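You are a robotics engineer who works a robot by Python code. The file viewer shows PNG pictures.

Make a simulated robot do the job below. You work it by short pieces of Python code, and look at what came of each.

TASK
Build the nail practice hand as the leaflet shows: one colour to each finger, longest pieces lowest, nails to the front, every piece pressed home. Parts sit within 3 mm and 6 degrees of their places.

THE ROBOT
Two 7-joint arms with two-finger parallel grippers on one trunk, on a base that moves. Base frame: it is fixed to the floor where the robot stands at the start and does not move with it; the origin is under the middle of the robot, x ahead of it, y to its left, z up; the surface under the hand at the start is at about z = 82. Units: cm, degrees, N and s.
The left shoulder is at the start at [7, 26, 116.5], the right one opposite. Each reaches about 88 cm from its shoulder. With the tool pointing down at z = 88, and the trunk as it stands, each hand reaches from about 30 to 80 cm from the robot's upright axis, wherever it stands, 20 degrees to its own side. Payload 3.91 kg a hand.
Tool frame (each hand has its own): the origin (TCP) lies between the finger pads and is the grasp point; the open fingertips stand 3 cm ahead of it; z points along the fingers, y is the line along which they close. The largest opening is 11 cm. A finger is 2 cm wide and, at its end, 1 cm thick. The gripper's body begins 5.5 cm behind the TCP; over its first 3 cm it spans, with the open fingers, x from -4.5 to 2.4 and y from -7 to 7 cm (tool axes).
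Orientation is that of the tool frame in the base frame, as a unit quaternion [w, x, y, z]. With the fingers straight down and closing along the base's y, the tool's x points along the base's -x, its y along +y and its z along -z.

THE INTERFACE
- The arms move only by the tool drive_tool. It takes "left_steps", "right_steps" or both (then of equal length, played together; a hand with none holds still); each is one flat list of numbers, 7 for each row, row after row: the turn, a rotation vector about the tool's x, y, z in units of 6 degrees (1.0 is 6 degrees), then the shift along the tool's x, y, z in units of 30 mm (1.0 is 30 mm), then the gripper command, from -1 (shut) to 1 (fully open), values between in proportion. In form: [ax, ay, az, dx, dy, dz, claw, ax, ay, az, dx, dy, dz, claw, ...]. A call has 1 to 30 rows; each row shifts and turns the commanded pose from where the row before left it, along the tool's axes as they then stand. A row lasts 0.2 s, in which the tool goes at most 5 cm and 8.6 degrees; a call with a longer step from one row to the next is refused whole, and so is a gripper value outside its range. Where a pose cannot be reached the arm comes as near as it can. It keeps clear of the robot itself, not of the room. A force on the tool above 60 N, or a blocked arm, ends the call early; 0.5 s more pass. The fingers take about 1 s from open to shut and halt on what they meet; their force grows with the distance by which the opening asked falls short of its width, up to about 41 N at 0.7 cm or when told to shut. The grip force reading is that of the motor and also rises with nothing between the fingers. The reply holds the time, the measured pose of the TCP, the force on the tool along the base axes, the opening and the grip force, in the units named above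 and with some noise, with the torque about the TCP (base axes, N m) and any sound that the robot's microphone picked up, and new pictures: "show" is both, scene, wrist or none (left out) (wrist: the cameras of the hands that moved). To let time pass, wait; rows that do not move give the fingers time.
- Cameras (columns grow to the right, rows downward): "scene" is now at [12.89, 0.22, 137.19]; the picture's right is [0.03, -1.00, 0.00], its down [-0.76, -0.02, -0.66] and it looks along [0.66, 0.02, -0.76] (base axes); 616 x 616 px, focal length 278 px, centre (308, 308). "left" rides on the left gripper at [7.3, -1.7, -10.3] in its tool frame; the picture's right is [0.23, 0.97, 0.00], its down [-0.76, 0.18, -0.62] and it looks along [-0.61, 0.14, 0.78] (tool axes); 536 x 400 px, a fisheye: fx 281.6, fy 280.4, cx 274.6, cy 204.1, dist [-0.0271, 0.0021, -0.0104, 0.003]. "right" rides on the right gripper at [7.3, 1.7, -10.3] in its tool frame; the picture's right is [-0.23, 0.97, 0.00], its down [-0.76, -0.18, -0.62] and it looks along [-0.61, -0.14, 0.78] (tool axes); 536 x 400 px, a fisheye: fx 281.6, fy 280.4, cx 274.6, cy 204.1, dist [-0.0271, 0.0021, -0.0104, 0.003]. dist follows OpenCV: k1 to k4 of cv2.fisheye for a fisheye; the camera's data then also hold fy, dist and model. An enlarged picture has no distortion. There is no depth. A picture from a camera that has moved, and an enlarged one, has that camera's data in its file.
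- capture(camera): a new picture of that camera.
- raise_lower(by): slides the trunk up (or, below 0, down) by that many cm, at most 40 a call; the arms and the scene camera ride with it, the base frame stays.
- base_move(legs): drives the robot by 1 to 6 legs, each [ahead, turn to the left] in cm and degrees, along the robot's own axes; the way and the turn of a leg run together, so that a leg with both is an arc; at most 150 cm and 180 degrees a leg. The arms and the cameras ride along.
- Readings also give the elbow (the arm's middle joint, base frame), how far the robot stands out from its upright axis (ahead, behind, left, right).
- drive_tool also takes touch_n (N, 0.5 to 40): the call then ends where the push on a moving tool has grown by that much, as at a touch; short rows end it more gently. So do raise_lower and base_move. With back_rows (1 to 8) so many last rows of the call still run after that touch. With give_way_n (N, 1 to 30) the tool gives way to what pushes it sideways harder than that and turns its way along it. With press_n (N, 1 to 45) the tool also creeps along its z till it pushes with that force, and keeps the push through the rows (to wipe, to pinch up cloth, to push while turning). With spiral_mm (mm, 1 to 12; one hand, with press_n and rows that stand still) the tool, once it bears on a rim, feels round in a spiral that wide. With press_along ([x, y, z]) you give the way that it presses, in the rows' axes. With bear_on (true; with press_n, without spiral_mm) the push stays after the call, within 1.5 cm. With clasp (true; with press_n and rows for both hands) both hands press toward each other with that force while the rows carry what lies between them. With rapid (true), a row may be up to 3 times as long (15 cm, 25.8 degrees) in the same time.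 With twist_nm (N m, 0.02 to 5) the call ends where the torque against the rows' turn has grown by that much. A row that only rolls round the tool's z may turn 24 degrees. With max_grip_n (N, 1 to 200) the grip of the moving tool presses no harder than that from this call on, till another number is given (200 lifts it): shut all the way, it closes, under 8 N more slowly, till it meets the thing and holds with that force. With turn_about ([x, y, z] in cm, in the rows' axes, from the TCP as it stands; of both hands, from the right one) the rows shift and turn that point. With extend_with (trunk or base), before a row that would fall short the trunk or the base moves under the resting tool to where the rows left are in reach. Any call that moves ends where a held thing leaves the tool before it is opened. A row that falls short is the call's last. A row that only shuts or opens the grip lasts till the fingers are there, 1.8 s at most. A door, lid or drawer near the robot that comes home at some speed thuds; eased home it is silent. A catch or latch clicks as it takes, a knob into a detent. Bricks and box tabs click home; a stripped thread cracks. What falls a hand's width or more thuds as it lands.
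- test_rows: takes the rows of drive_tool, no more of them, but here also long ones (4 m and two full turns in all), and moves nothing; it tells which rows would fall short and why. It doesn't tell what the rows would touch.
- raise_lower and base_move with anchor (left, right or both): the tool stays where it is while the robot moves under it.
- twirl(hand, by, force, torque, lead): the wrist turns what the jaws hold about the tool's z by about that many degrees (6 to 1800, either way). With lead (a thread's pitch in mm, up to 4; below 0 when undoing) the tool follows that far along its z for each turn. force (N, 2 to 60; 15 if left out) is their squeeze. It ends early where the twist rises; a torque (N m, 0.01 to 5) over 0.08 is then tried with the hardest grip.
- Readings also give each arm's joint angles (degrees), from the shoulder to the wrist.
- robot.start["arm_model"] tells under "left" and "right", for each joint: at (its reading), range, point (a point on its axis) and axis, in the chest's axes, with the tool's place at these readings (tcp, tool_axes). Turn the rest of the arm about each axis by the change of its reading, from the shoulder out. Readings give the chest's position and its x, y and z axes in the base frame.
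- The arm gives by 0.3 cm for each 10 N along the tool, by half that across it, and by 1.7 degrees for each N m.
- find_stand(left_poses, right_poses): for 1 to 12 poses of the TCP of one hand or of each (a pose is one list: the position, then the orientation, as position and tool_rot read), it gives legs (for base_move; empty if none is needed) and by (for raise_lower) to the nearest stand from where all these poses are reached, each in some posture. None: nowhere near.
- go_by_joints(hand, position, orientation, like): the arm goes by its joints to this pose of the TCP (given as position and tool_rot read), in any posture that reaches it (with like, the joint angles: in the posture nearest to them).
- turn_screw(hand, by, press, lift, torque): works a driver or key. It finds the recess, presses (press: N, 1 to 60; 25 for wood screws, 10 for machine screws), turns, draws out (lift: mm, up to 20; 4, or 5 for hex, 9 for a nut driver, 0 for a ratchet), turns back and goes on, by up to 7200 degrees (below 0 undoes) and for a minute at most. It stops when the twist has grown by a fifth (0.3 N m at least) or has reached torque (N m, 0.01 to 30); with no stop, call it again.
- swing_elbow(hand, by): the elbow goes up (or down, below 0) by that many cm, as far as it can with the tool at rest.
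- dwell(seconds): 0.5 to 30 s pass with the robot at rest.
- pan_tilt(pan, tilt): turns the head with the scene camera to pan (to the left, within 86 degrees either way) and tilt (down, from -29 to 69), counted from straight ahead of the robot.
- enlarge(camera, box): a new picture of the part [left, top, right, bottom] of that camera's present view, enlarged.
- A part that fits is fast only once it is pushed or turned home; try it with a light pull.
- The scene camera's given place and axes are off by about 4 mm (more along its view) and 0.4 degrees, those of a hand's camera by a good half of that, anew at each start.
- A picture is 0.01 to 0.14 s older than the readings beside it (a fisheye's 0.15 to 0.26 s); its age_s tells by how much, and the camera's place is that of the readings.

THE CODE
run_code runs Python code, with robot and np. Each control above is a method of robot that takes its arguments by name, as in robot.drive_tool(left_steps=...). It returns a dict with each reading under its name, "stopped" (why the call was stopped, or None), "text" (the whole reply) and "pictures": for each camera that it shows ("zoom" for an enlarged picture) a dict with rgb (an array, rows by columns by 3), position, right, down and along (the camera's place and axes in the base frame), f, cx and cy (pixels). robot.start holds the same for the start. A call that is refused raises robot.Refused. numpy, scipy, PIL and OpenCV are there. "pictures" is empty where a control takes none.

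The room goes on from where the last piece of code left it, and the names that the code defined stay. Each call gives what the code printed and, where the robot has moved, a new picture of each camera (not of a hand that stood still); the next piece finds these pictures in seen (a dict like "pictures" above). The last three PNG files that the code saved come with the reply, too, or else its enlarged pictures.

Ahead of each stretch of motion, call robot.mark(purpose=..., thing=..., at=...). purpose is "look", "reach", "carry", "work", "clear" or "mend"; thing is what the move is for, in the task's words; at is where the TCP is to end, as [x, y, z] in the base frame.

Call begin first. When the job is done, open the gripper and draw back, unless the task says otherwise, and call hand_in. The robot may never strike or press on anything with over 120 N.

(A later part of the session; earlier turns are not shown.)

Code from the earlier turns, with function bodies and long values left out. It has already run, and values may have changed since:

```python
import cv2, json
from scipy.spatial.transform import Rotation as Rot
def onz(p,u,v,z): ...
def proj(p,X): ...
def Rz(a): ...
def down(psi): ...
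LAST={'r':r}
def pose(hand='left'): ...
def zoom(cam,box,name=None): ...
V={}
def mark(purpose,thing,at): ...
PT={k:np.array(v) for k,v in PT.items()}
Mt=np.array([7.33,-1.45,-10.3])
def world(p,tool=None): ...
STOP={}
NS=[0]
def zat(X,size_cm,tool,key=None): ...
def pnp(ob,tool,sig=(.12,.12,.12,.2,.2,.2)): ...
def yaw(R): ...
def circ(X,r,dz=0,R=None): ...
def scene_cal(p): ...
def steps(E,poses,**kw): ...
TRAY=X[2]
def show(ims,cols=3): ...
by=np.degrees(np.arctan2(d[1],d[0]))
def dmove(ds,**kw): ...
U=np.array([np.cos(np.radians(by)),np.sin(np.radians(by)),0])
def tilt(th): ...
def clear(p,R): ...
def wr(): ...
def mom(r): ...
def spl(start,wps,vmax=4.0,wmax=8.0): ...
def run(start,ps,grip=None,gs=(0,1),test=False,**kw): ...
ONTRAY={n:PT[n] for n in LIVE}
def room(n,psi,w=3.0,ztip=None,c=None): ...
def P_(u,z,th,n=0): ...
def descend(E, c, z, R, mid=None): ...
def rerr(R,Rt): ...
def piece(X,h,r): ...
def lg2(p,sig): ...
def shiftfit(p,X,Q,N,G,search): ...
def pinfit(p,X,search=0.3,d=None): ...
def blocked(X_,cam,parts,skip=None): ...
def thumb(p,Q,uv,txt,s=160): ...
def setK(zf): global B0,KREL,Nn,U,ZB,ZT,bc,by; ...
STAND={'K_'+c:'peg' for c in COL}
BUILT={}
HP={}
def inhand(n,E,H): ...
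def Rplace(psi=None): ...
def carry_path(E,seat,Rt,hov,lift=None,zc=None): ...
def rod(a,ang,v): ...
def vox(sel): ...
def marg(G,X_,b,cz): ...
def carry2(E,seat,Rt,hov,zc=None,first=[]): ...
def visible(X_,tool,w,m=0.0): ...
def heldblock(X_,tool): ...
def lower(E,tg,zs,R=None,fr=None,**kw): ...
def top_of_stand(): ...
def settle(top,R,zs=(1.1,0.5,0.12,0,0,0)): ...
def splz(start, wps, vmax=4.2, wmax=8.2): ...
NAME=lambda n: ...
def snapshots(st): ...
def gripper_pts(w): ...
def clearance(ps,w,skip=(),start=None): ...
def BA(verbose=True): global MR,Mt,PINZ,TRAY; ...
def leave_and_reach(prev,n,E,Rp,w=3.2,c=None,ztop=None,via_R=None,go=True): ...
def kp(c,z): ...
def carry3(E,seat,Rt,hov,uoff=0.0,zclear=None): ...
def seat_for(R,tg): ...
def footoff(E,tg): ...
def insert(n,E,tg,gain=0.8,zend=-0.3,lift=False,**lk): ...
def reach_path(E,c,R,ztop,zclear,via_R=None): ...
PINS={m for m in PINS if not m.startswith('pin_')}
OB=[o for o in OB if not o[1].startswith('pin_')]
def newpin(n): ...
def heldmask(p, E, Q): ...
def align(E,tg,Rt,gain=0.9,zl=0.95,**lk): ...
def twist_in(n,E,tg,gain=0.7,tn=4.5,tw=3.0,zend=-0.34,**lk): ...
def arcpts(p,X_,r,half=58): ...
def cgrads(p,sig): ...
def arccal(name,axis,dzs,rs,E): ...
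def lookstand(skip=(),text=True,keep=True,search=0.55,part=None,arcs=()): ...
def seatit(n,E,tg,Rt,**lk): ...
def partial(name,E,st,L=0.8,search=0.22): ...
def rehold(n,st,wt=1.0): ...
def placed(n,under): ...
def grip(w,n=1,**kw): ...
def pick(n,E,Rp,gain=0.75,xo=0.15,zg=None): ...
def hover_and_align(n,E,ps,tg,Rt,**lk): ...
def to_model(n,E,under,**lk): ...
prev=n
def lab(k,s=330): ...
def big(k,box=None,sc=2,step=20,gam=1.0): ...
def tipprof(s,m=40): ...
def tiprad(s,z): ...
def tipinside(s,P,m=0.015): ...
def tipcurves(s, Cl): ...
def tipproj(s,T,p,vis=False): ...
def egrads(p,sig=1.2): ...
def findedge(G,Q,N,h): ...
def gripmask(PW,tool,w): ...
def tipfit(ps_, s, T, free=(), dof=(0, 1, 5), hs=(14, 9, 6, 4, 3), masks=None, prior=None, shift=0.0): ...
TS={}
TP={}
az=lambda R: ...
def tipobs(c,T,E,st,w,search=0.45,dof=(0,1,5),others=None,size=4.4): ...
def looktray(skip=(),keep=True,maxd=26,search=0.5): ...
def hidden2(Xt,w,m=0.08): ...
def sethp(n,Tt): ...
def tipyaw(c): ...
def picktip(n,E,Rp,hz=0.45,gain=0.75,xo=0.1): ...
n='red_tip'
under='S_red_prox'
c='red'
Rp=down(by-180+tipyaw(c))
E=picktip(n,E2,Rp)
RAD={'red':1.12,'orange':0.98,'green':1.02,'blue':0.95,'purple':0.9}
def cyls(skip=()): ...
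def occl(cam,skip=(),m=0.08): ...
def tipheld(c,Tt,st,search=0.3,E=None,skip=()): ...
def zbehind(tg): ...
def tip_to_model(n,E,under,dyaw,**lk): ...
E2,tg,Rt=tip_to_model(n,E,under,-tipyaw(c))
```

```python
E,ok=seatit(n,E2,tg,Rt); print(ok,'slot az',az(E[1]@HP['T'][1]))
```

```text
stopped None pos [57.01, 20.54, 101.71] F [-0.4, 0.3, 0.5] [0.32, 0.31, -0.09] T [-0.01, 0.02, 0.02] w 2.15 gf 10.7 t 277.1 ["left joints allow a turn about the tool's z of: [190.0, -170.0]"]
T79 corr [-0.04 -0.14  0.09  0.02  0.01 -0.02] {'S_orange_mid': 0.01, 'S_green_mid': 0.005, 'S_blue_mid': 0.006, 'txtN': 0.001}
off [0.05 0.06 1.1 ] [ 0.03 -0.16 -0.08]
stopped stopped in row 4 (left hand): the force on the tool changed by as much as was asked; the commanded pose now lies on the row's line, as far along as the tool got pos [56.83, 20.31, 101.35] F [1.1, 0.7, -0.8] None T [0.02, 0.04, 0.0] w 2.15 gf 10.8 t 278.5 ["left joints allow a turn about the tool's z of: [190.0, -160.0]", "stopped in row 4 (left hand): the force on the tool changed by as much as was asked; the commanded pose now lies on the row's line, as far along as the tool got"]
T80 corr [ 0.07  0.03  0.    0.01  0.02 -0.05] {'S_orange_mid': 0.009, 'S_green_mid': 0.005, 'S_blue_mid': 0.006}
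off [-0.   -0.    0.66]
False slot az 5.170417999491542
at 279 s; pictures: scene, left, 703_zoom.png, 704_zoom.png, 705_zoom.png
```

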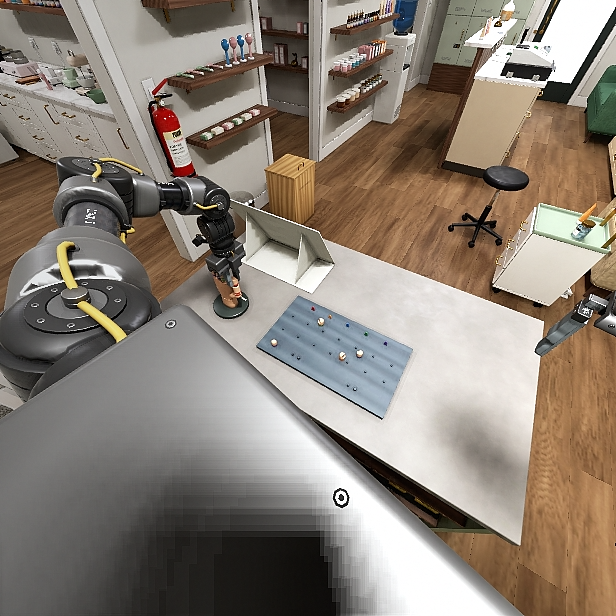

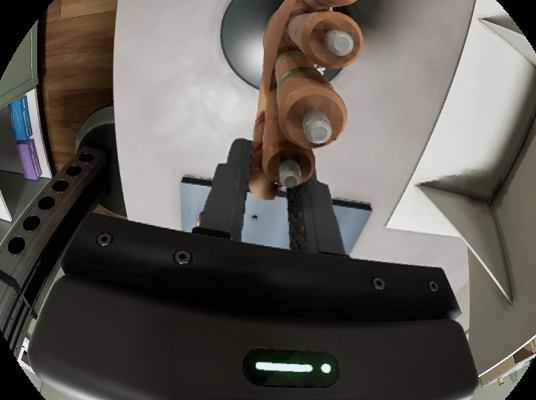

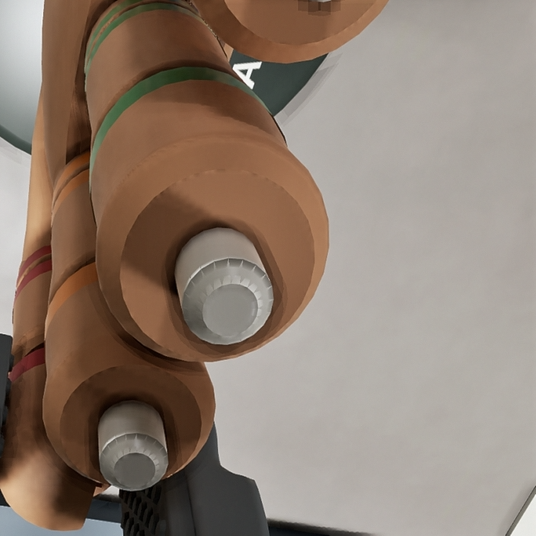

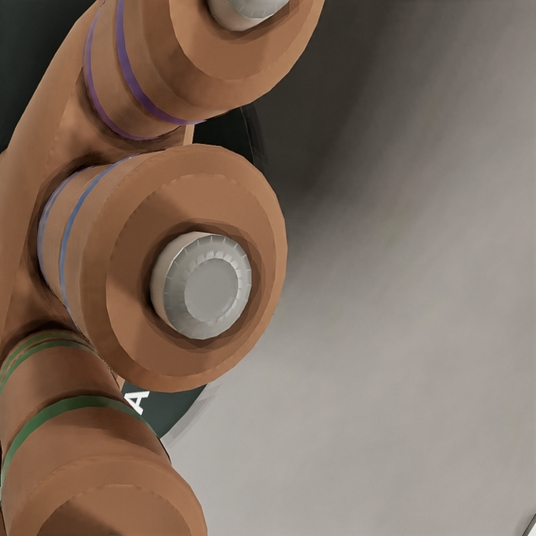

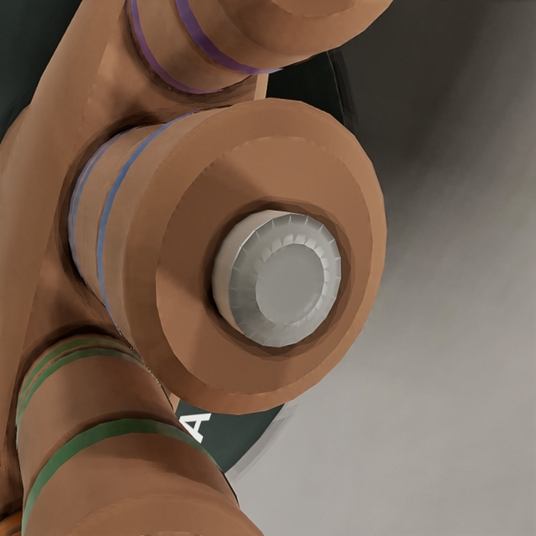

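```python
Tt,im=tipheld(c,HP['T'],'T80',0.15,E,skip=(under,)); print('slip',Tt[0]-HP['T'][0], az(E[1]@Tt[1]))
p=world(zat(PT[under]-[0,0,1.2],6,E),E); im2=p['rgb'].copy()
for X_,r_ in((PT[under]-[0,0,0.70],0.95),(E[0]+E[1]@HP['foot']+[0,0,0.69],1.1),(np.r_[PT[under][:2],PT['K_red'][2]],1.1)):
    for q in proj(p,circ(X_,r_))-0.5: cv2.circle(im2,tuple(np.round(q).astype(int).tolist()),1,(0,255,0),-1)
show([im,im2],2); print(PT['K_red'],PT[under],[o[0] for o in OB if o[1]==under]); print(LAST['r']['text'])
```

```text
slip [0. 0. 0.] 5.170417999491542
[56.94 20.14 94.41] [56.94 20.14 97.83] ['T36_S_red_prox']
clock: 278.5
left_position: [56.83, 20.31, 101.35]
left_tool_rot: [-0.001, 0.674, 0.739, 0.003]
left_ft_force: [1.1, 0.7, -0.8]
left_wrist_torque: [0.02, 0.04, 0.0]
left_gripper_width: 2.15
left_gripper_force: 10.8
left_joint angles: [71.8, 74.3, -99.1, 75.6, -62.8, 1.2, 10.3]
left_elbow: [35.92, 18.37, 138.58]
right_position: [57.02, -55.53, 134.6]
right_tool_rot: [0.0, 0.025, 1.0, 0.0]
right_ft_force: [0.9, -0.1, 0.8]
right_wrist_torque: [0.01, 0.0, 0.01]
right_gripper_width: 11.02
right_gripper_force: 0.1
right_joint angles: [131.0, 16.4, -110.8, 115.2, -65.3, 31.9, -171.3]
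right_elbow: [47.08, -77.97, 166.75]
left joints allow a turn about the tool's z of: [190.0, -160.0]
trunk travel left (down, up): [-94.2, -0.2]
robot x, y, heading: [13.41, -42.14, -2.7]
stands out: [49.0, 28.4, 74.3, 40.7]
chest position: [13.36, -41.98, 143.24]
chest axes: [[0.9987, -0.051, -0.0002], [0.051, 0.9987, -0.0004], [0.0002, 0.0004, 1.0]]
head pan, tilt: [42.0, 52.0]
stopped in row 4 (left hand): the force on the tool changed by as much as was asked; the commanded pose now lies on the row's line, as far along as the tool got
at 279 s; pictures: v069.png
```

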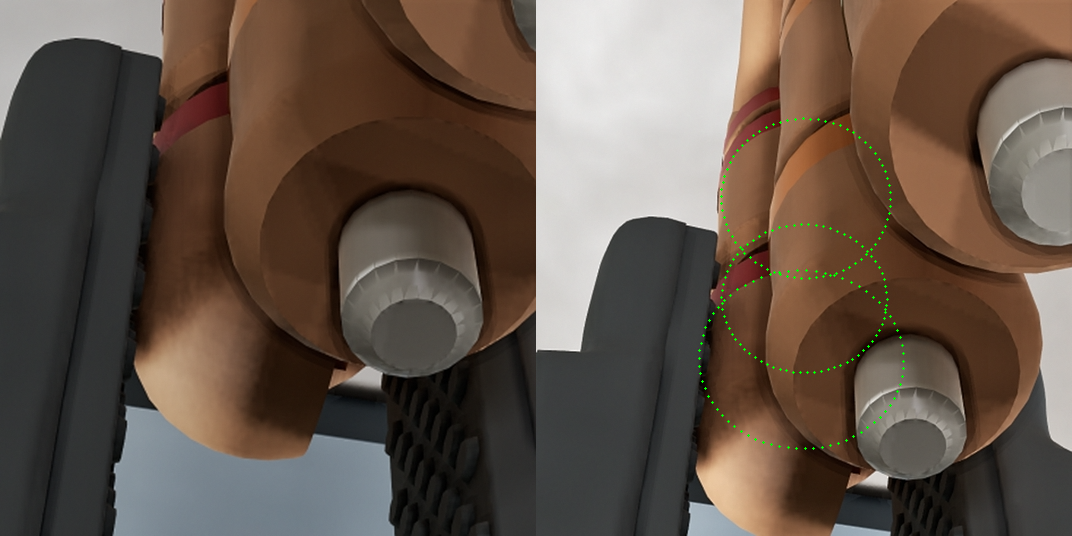

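```python
def twist_in(n,E,tg,gain=0.7,tn=4.5,tw=3.0,zend=-0.34,Rt=None,**lk):
    R0_=E[1] if Rt is None else Rz((yaw(Rt)-yaw(E[1])+180)%360-180)@E[1]
    mark('work',NAME(n)+' pressed home',seat_for(R0_,tg)); off=footoff(E,tg); h=off[2]; d=np.r_[off[:2],0]*(1-gain)
    zs=[z for z in[0.84,0.72,0.64,0.57,0.5,0.42,0.28,0.12,0.0,-0.1,-0.18,-0.26,-0.34] if zend-0.01<=z<h-0.03]+[zend]*2
    tws=[(tw*(1,-1)[i%2] if 0.45<z<0.7 else 0) for i,z in enumerate(zs)]
    if (yaw(E[1])-yaw(R0_)+180)%360-180>0.8: tws=[-a for a in tws]
    ps=[(seat_for(Rz(a)@R0_,tg)+d+[0,0,z],Rz(a)@R0_) for z,a in zip(zs,tws)]
    r=steps(E,ps,touch_n=tn)
    E,st,ims=lookstand(keep=False,**lk); print('off',footoff(E,tg)); return E,r
def seatit(n,E,tg,Rt,**lk):
    E=align(E,tg,Rt,**lk)
    if np.hypot(*footoff(E,tg)[:2])>0.2: return E,False
    E,r=twist_in(n,E,tg,Rt=Rt,**lk)
    return E,('snap' in r['text'] and 'pop' not in r['text'])
E,r=twist_in(n,E,tg,Rt=Rt,text=False); print('slot az',az(E[1]@HP['T'][1]))
```

```text
stopped stopped in row 5 (left hand): the force on the tool changed by as much as was asked; the commanded pose now lies on the row's line, as far along as the tool got pos [56.77, 20.39, 101.38] F [0.1, 0.6, -1.2] None T [0.05, 0.0, 0.01] w 2.15 gf 10.1 t 280.1 ["left joints allow a turn about the tool's z of: [190.0, -170.0]", "stopped in row 5 (left hand): the force on the tool changed by as much as was asked; the commanded pose now lies on the row's line, as far along as the tool got"]
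T81 corr [ 0.12 -0.03 -0.01 -0.    0.02  0.01] {'S_orange_mid': 0.008, 'S_green_mid': 0.008, 'S_blue_mid': 0.012}
off [-0.02  0.02  0.67]
slot az 4.0969608766988825
at 280 s; pictures: scene, 710_zoom.png, 711_zoom.png, 712_zoom.png
```

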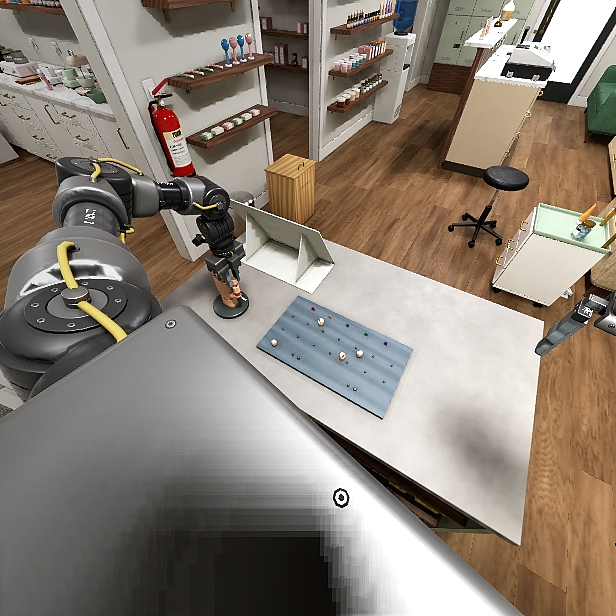

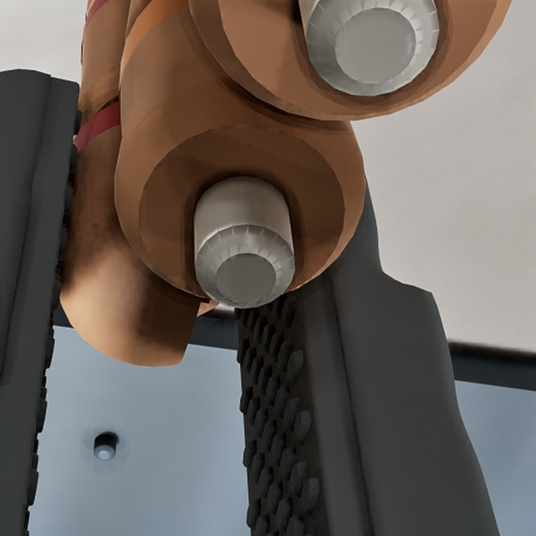

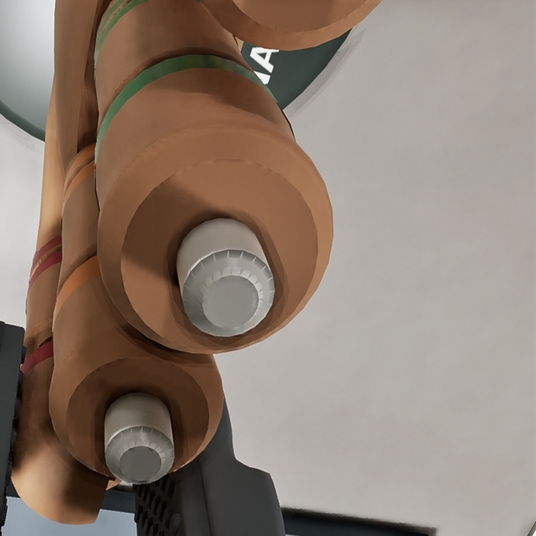

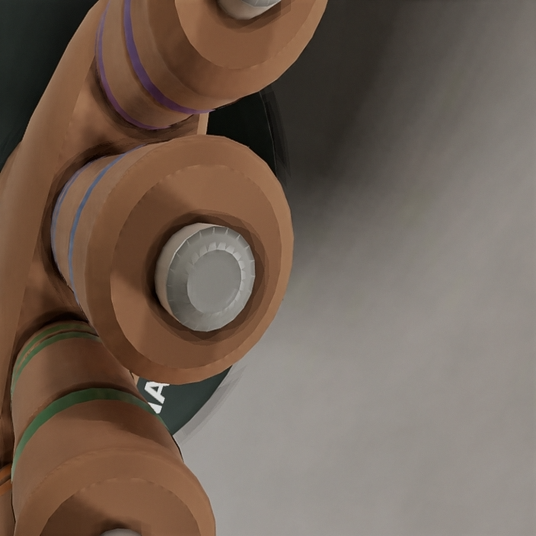

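```python
p=world(zat(PT[under]+[-0.5,0.6,-1.3],3.2,E,'T81_j'),E); V['T81_j']['stop']='T81'
def ovc(p,cs,sc=1.8,gam=0.7):
    im=cv2.resize((255*(p['rgb']/255.)**gam).astype(np.uint8),None,fx=sc,fy=sc,interpolation=cv2.INTER_CUBIC)
    for P,col in cs:
        for q in proj(p,P)*sc-0.5: cv2.circle(im,tuple(np.round(q).astype(int).tolist()),1,col,-1)
    return im
ft=E[0]+E[1]@HP['foot']; ax_=np.r_[PT[under][:2],0]
cs=[(circ(ax_+[0,0,PT['K_red'][2]],1.1),(0,255,0)),(circ(ft+[0,0,0.69],1.1),(0,255,255)),(circ(PT[under]-[0,0,0.70],0.9),(255,255,0))]
uv=proj(scene_cal(seen['scene']) if False else seen['scene'],PT[under])[0]; print(uv)
ps_=zoom('scene',[uv[0]-14,uv[1]-16,uv[0]+14,uv[1]+12])
show([ovc(p,cs),cv2.resize(ps_['rgb'],(964,964),interpolation=cv2.INTER_CUBIC)],2)
```

```text
[233.06 282.4 ]
at 280 s; pictures: v070.png
```

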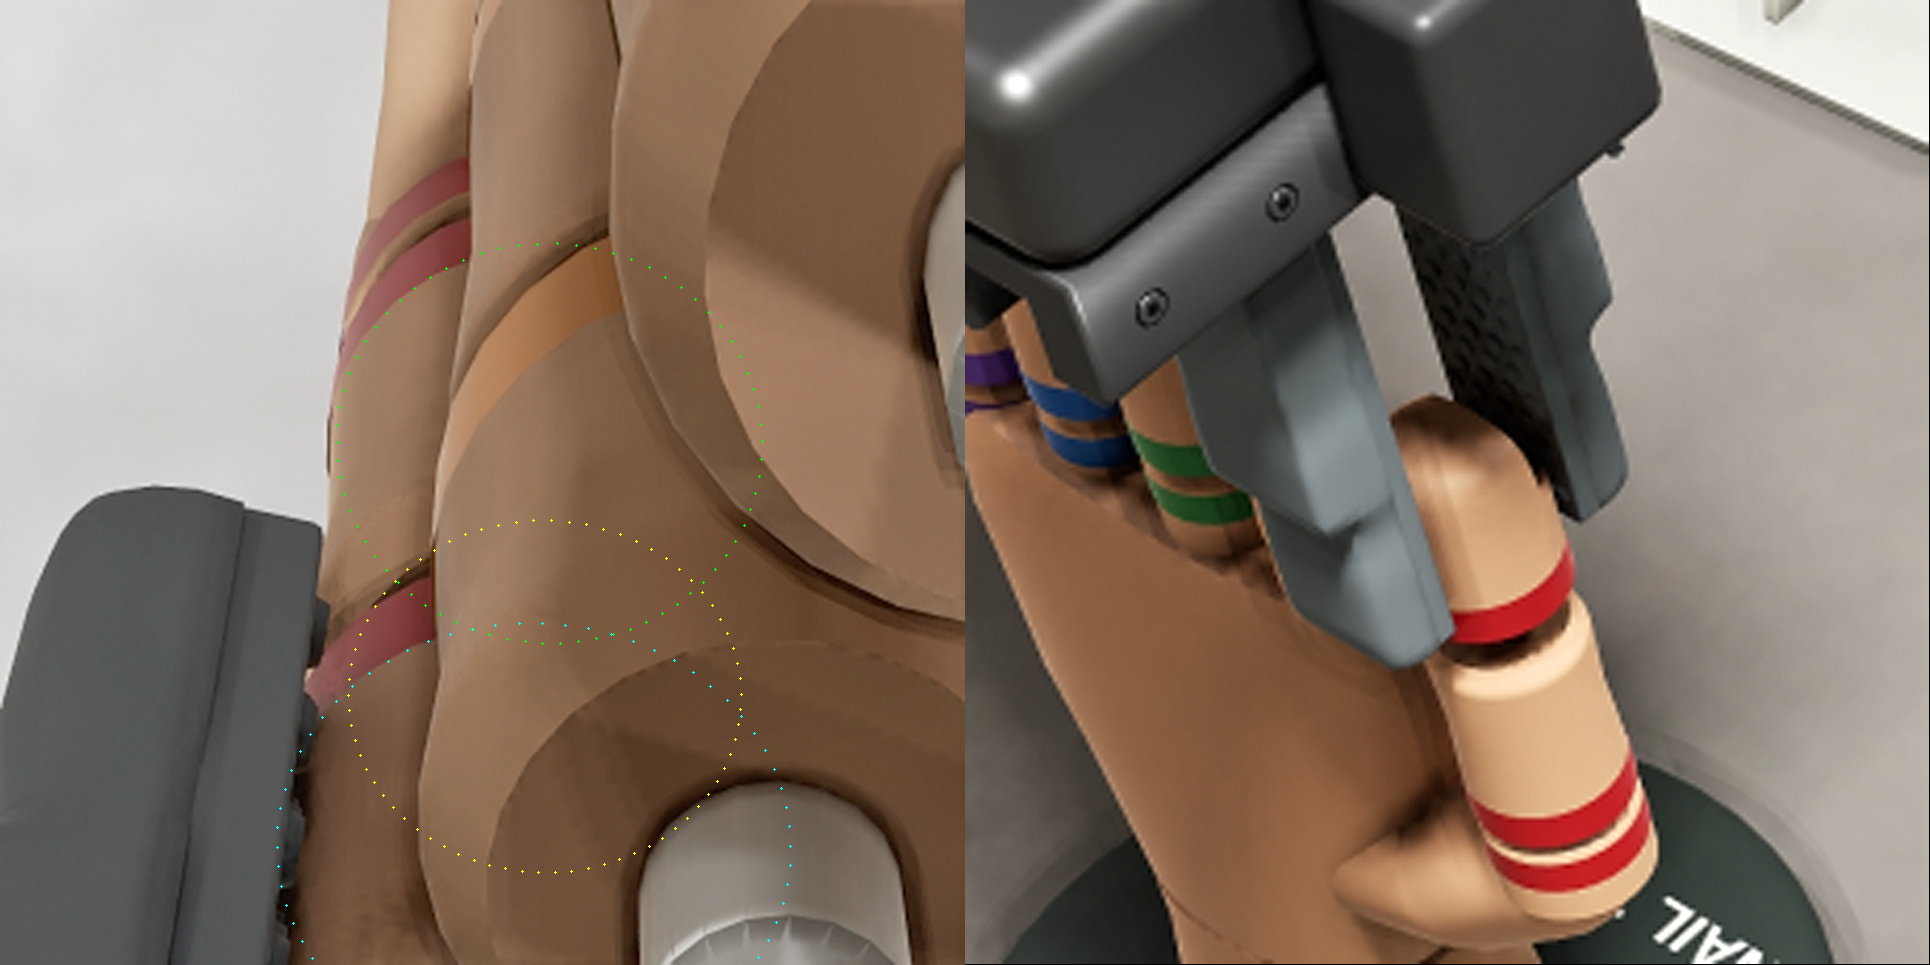

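```python
def wiggle_in(n,E,tg,Rt,tn=6.0,tw=4.0,wob=0.035,zend=-0.34,**lk):
    R0_=Rz((yaw(Rt)-yaw(E[1])+180)%360-180)@E[1]; h=footoff(E,tg)[2]
    mark('work',NAME(n)+' pressed home',seat_for(R0_,tg)); ps=[]
    for i,z in enumerate(np.linspace(h-0.08,h-0.17,6)):
        a=tw*(-1,1)[i%2]; f=i*np.pi/2.5; R_=Rz(a)@R0_; ps.append((seat_for(R_,tg)+[wob*np.cos(f),wob*np.sin(f),z],R_))
    ps+=[(seat_for(R0_,tg)+[0,0,z],R0_) for z in[h-0.2,0.36,0.25,0.12,0.0,-0.1,-0.18,-0.26,zend,zend,zend]]
    r=steps(E,ps,touch_n=tn); E,st,ims=lookstand(keep=False,**lk); print('off',footoff(E,tg)); return E,r
E,r=wiggle_in(n,E,tg,Rt,text=False); print('slot az',az(E[1]@HP['T'][1]))
```

```text
stopped stopped in row 12 (left hand): the force on the tool changed by as much as was asked; the commanded pose now lies on the row's line, as far along as the tool got pos [56.81, 20.37, 101.36] F [0.3, 0.1, -0.9] None T [0.02, 0.02, -0.02] w 2.15 gf 10.8 t 283.1 ["left joints allow a turn about the tool's z of: [180.0, -170.0]", "stopped in row 12 (left hand): the force on the tool changed by as much as was asked; the commanded pose now lies on the row's line, as far along as the tool got"]
T82 corr [ 0.04  0.06 -0.06 -0.04  0.    0.06] {'S_orange_mid': 0.019, 'S_green_mid': 0.012, 'S_blue_mid': 0.022}
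off [-0.06  0.09  0.61]
slot az 2.9246404672315713
at 283 s; pictures: scene, 717_zoom.png, 718_zoom.png, 719_zoom.png
```

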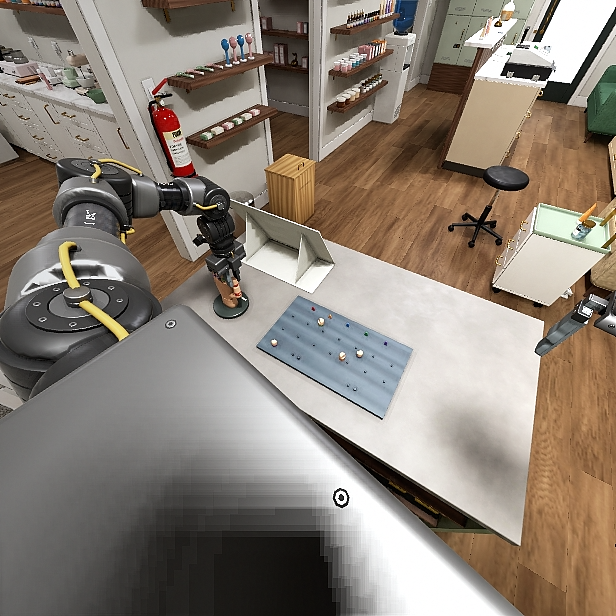

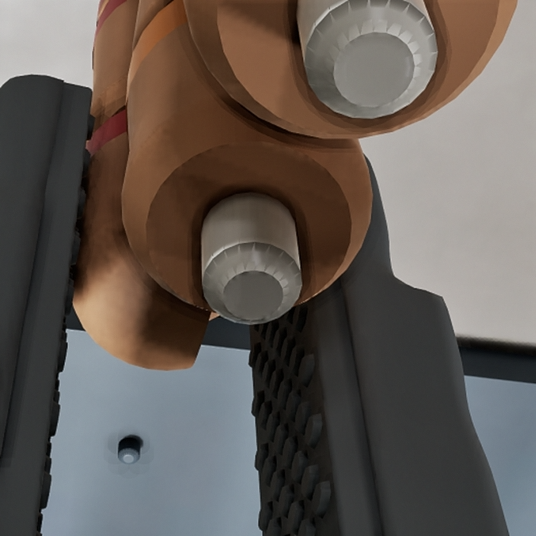

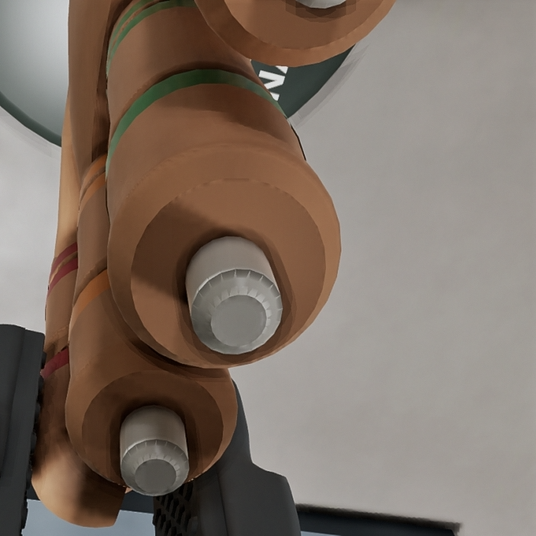

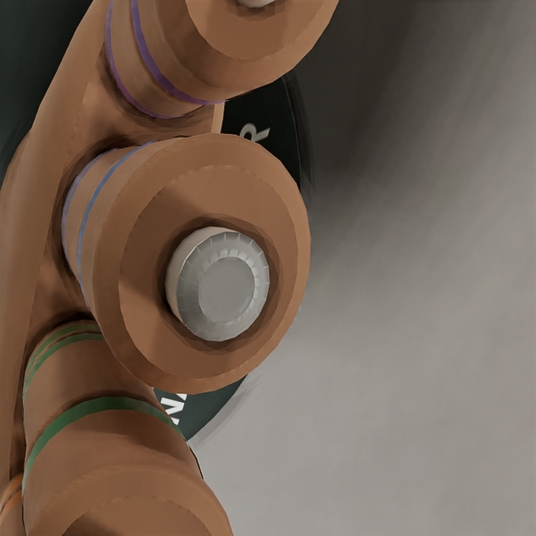

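```python
old=ps_
p=world(zat(PT[under]+[-0.5,0.6,-1.3],3.2,E,'T82_j'),E); V['T82_j']['stop']='T82'
ft=E[0]+E[1]@HP['foot']
cs=[(circ(ax_+[0,0,PT['K_red'][2]],1.1),(0,255,0)),(circ(ft+[0,0,0.69],1.1),(0,255,255)),(circ(PT[under]-[0,0,0.70],0.9),(255,255,0))]
ps_=zoom('scene',[uv[0]-14,uv[1]-16,uv[0]+14,uv[1]+12]); p3=zoom('scene',[208,275,256,323])
pt=world(zat(ft+[0,0,1.4],4.2,E),E); Q,N,M,K,PW=tipproj(TS[c],(ft,E[1]@HP['T'][1]),pt,True)
show([ovc(p,cs),cv2.resize(ps_['rgb'],(964,964),interpolation=cv2.INTER_CUBIC),ovc(pt,[(PW[M],(0,255,0))]),cv2.resize(p3['rgb'],(964,964),interpolation=cv2.INTER_CUBIC)],2)
```

```text
at 283 s; pictures: v071.png
```

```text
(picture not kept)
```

```python
pS=zoom('scene',[uv[0]-2,uv[1]-6,uv[0]+11,uv[1]+11]); print(pS['rgb'].shape,pS['f'])
G=cgrads(pS,2.5); res={}; cs=[]
# common shift of the camera first
Xp=np.r_[PT[under][:2],PT['K_red'][2]]; Q,N=arcpts(pS,Xp,1.1,72); best=None
uvp,s_,Qp=shiftfit(pS,Xp,Q,N,G,0.9); print('first',uvp-proj(pS,Xp)[0],s_)
im=cv2.resize(pS['rgb'],None,fx=2,fy=2,interpolation=cv2.INTER_CUBIC)
for q in Qp: cv2.circle(im,tuple(np.round(q*2+.5).astype(int).tolist()),1,(0,255,0),-1)
show([im],1); print(proj(pS,[Xp,Xp+[0,0,1],Xp+[0,0,4],Xp+[1,0,0],Xp+[0,1,0]]),pS['position'])
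```

```text
(616, 616, 3) 4443.1
first [35.56 42.1 ] 0.7529505557910974
[[272.56 387.98]
 [262.57 355.59]
 [231.51 255.  ]
 [308.7  360.24]
 [240.26 365.42]] [ 24.27 -37.55 163.48]
at 283 s; pictures: v072.png
```

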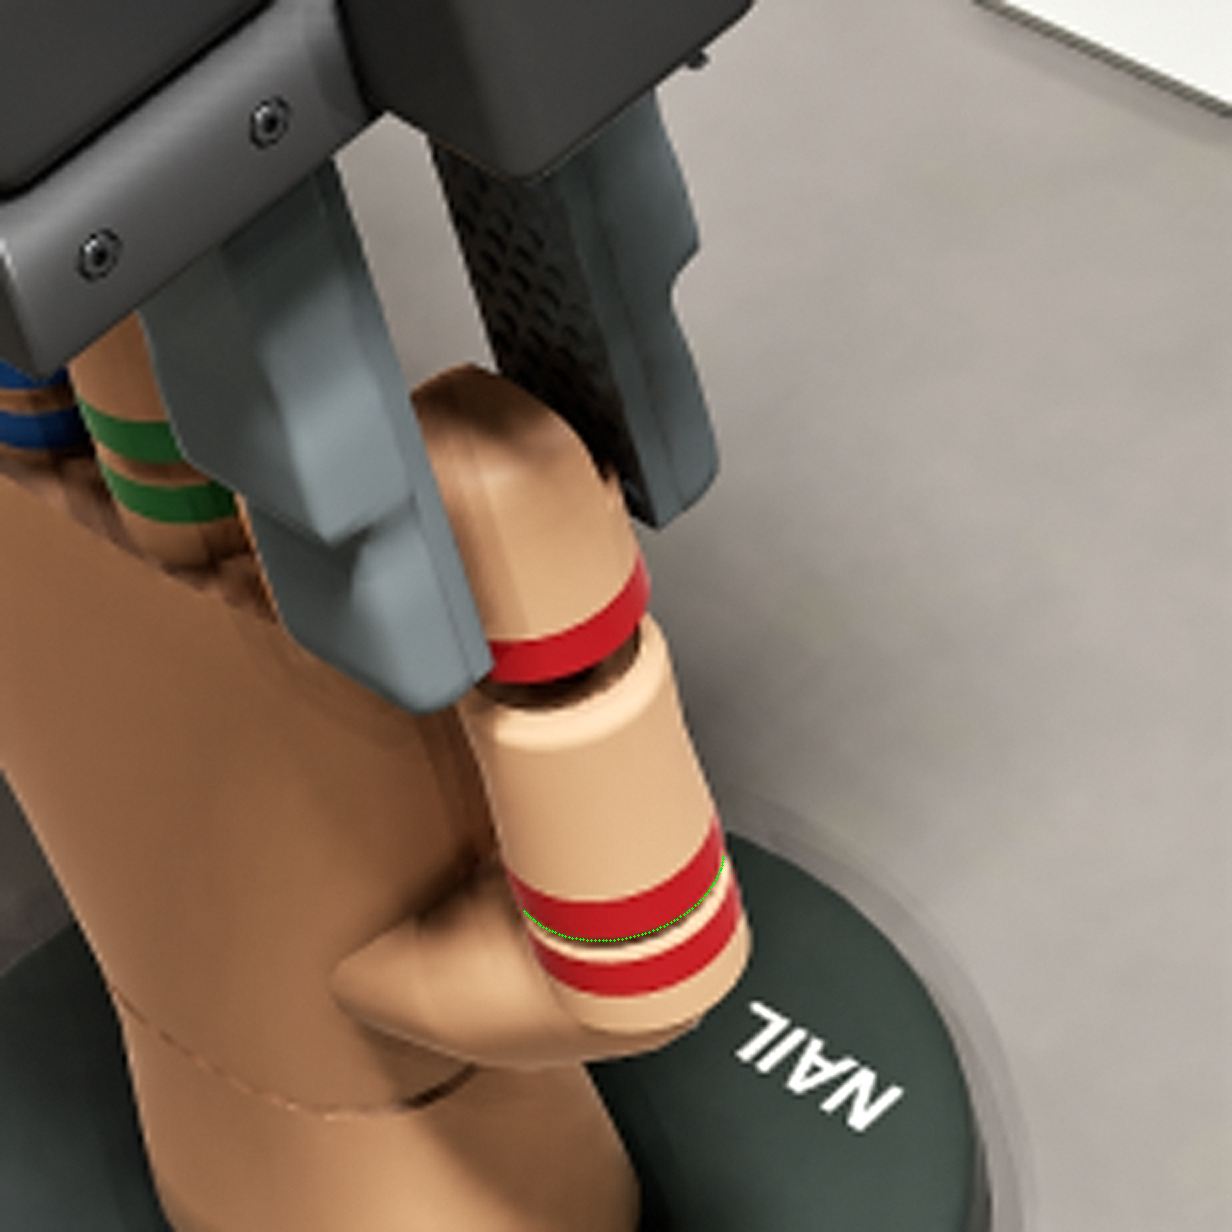

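```python
q=dict(pS); q['cx']+=29.6; q['cy']+=22.7
def band2(q,X_,r_,a0,a1,search=0.2,dz2=-0.6):
    Q1,N1=arcpts(q,X_,r_,80); Q2,N2=arcpts(q,X_+[0,0,dz2],r_,80); Q=np.vstack([Q1[a0:a1],Q2[a0:a1]]); N=np.vstack([N1[a0:a1],N2[a0:a1]])
    uv_,s_,Q=shiftfit(q,X_,Q,N,G,search); return uv_+.5-proj(q,X_)[0],s_,Q
for dz2 in(-0.55,-0.58,-0.61,-0.64): print(dz2,band2(q,Xp,1.1,0,70,dz2=dz2)[:2])
d1,s1,Q1=band2(q,Xp,1.1,0,70); Xt=PT[under]-[0,0,0.70]+[0,0,0.69+0.62]
d2,s2,Q2=band2(q,Xt,1.1,14,70,0.3); print(d1,d2,s2)
J=(proj(q,[Xt+[1,0,0],Xt+[0,1,0],Xt+[0,0,1]])-proj(q,Xt)).T; print(J)
im=cv2.resize(pS['rgb'],None,fx=2,fy=2,interpolation=cv2.INTER_CUBIC)
for t in np.vstack([Q1,Q2]): cv2.circle(im,tuple(np.round(t*2+.5).astype(int).tolist()),1,(0,255,0),-1)
for r_,z_ in((1.1,-0.95),(0.85,-0.70)):
    for t in proj(q,circ(PT[under]+[0,0,z_],r_))+d1: cv2.circle(im,tuple(np.round(t*2-.5).astype(int).tolist()),1,(0,0,255),-1)
show([cv2.resize(im[400:1100,350:850],None,fx=2,fy=2)],1); print(d2-d1)
```

```text
-0.55 (array([0.88, 1.58]), np.float64(0.7010411835099536))
-0.58 (array([0.74, 1.16]), np.float64(0.7090789750238923))
-0.61 (array([0.6 , 0.88]), np.float64(0.7095481803849005))
-0.64 (array([0.46, 0.46]), np.float64(0.7030419721036951))
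[0.74 0.88] [1.58 4.88] 0.6017809095090525
[[ 37.64 -33.27 -10.73]
 [-28.01 -22.78 -34.74]]
[0.84 4.  ]
at 283 s; pictures: v073.png
```

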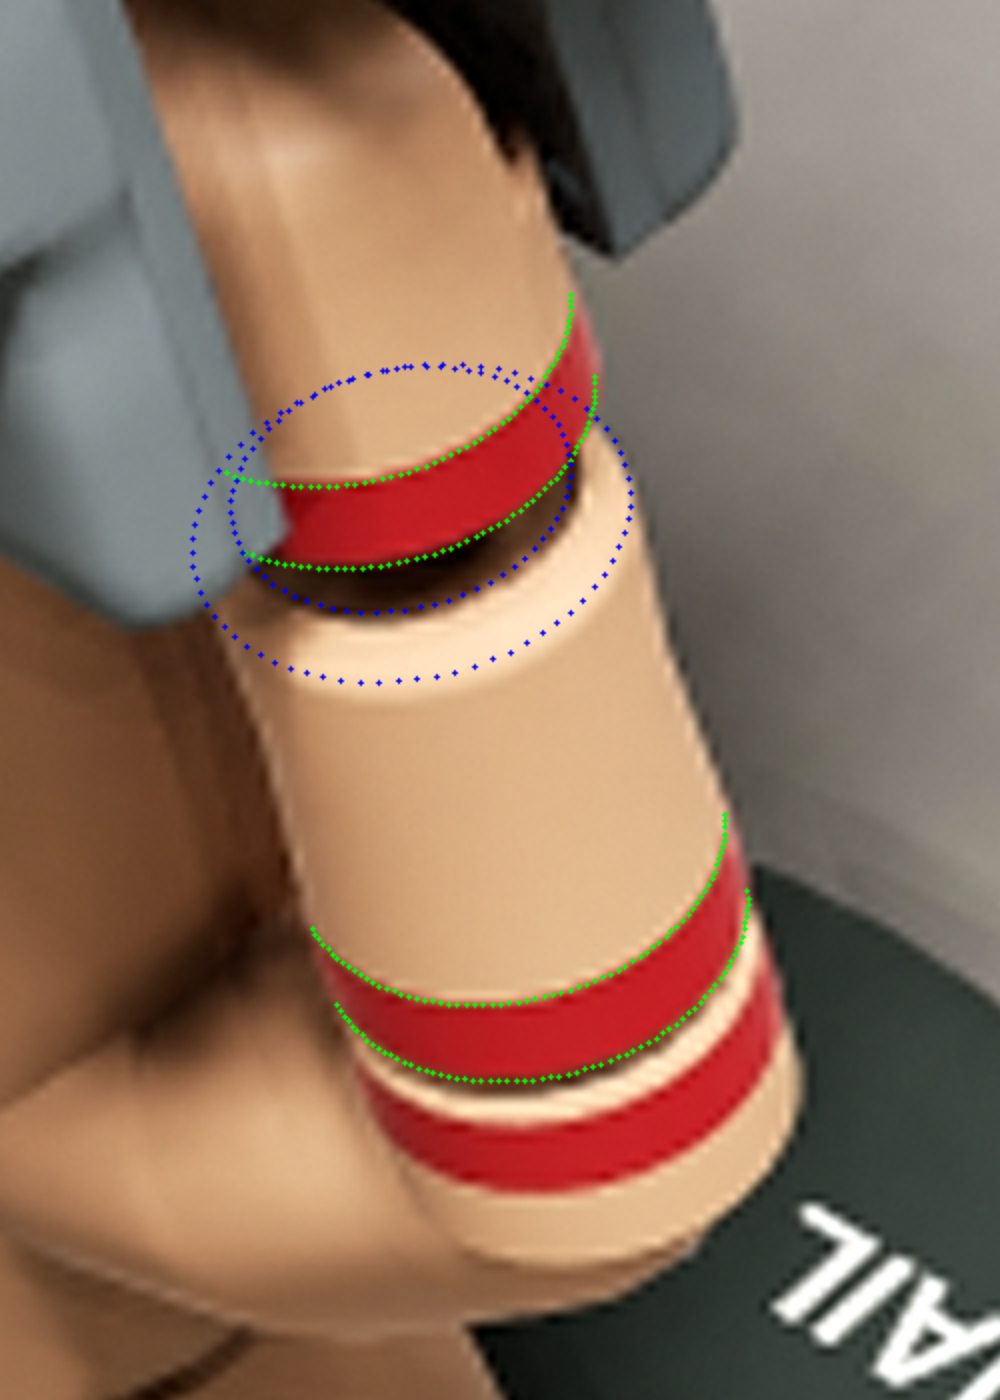

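```python
R0_=Rz((yaw(Rt)-yaw(E[1])+180)%360-180)@E[1]; f0=E[0]+E[1]@HP['foot']; h=0.6; ps=[]
for (dx,dy),z,a in [((0.015,-0.05),h-0.03,-3),((0.03,-0.10),h-0.08,3),((0.035,-0.12),h-0.15,-3),((0.035,-0.12),h-0.22,3)]+[((0.035,-0.12),z,0) for z in(0.3,0.2,0.1,0,-0.1,-0.18,-0.26,-0.34,-0.38,-0.38)]:
    R_=Rz(a)@R0_; ps.append((f0+[dx,dy,z-h]-R_@HP['foot'],R_))
mark('work',NAME(n)+' pressed home',seat_for(R0_,tg)); r=steps(E,ps,touch_n=5.0)
E,st,ims=lookstand(keep=False,text=False); print('off',footoff(E,tg),'slot az',az(E[1]@HP['T'][1]))
ps_=zoom('scene',[uv[0]-14,uv[1]-16,uv[0]+14,uv[1]+12]); show([cv2.resize(ps_['rgb'],(964,964),interpolation=cv2.INTER_CUBIC)],1)
```

```text
stopped stopped in row 7 (left hand): the force on the tool changed by as much as was asked; the commanded pose now lies on the row's line, as far along as the tool got pos [56.86, 20.17, 101.3] F [0.3, 1.3, 0.6] None T [0.03, -0.01, 0.0] w 2.15 gf 11.2 t 284.9 ["left joints allow a turn about the tool's z of: [180.0, -170.0]", "stopped in row 7 (left hand): the force on the tool changed by as much as was asked; the commanded pose now lies on the row's line, as far along as the tool got"]
T83 corr [ 0.    0.25  0.02 -0.07 -0.    0.07] {'S_orange_mid': 0.033, 'S_green_mid': 0.014, 'S_blue_mid': 0.027}
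off [-0.06  0.06  0.62] slot az 3.420820047895473
at 285 s; pictures: scene, v074.png
```

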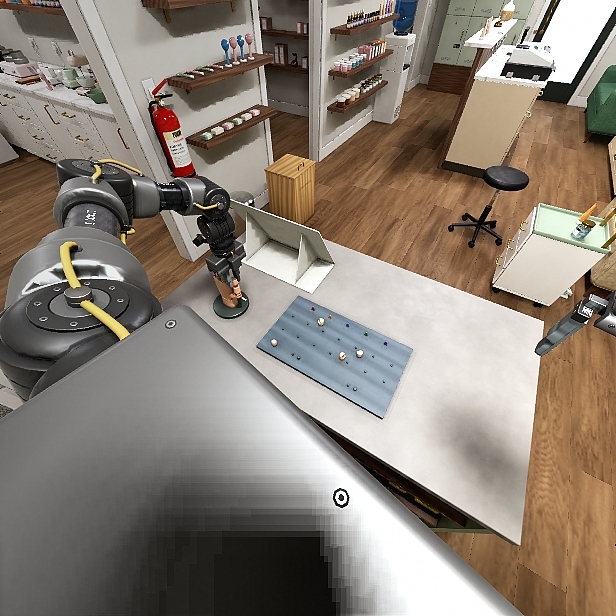

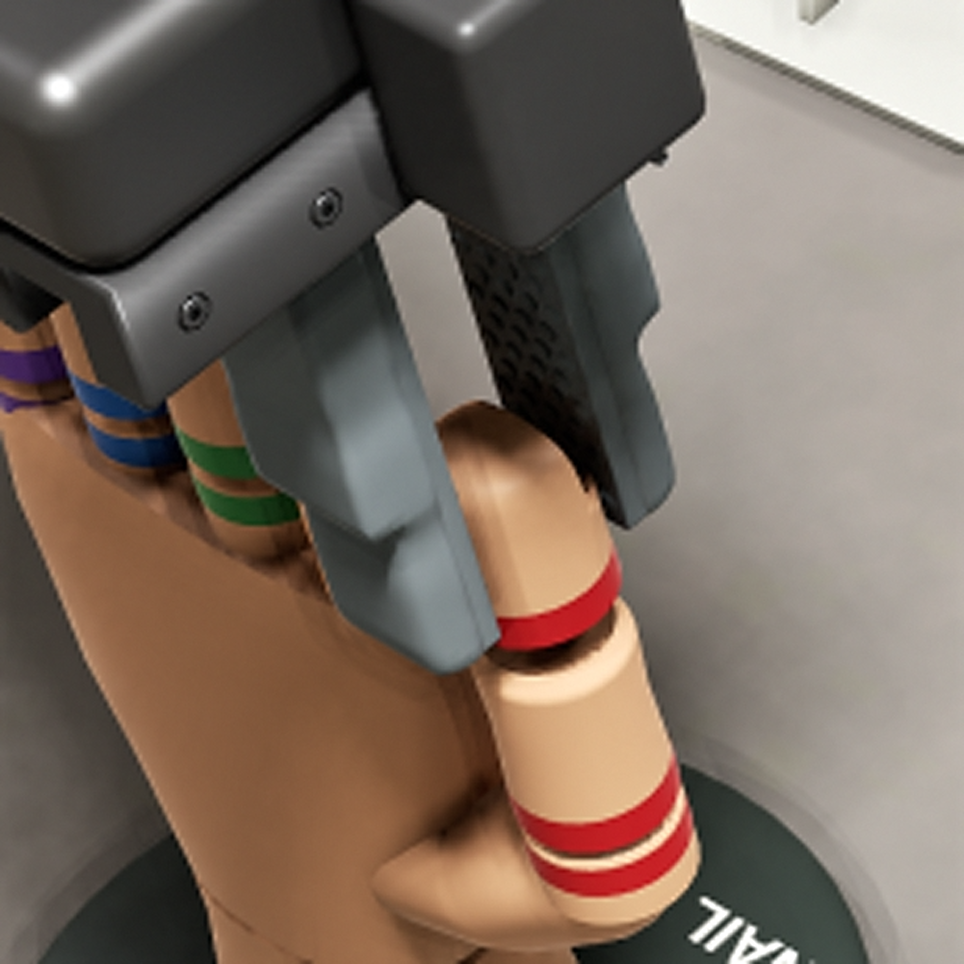

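```python
mark('mend','red tip lined up afresh',seat_for(Rt,tg)+[0,0,1.0]); f0=E[0]+E[1]@HP['foot']
ps=[(f0+[-0.06*k,0.2*k,z]-R0_@HP['foot'],R0_) for k,z in((0.5,0.15),(1,0.32),(1,0.42),(1,0.42),(1,0.42))]
r=steps(E,ps); E,st,ims=lookstand(keep=False); print('off',footoff(E,tg),'slot az',az(E[1]@HP['T'][1]))
ps_=zoom('scene',[uv[0]-14,uv[1]-16,uv[0]+14,uv[1]+12])
p=world(zat(PT[under]+[-0.5,0.6,-1.3],3.2,E,'T84_j'),E); ft=E[0]+E[1]@HP['foot']
cs=[(circ(ax_+[0,0,PT['K_red'][2]],1.1),(0,255,0)),(circ(ft+[0,0,0.69],1.1),(0,255,255)),(circ(PT[under]-[0,0,0.95],1.1),(255,255,0))]
show([ovc(p,cs),cv2.resize(ps_['rgb'],(964,964),interpolation=cv2.INTER_CUBIC)],2)
```

```text
stopped None pos [56.73, 20.57, 101.89] F [0.4, -0.3, -0.5] [0.03, 0.31, 0.12] T [-0.04, -0.01, 0.01] w 2.15 gf 10.7 t 286.1 ["left joints allow a turn about the tool's z of: [180.0, -170.0]"]
T84 corr [ 0.09 -0.11  0.03 -0.    0.17  0.01] {'S_orange_mid': 0.014, 'S_green_mid': 0.008, 'S_blue_mid': 0.009, 'txtN': 0.008}
off [-0.1   0.1   1.22] slot az 2.962239283481775
at 286 s; pictures: scene, left, v075.png
```

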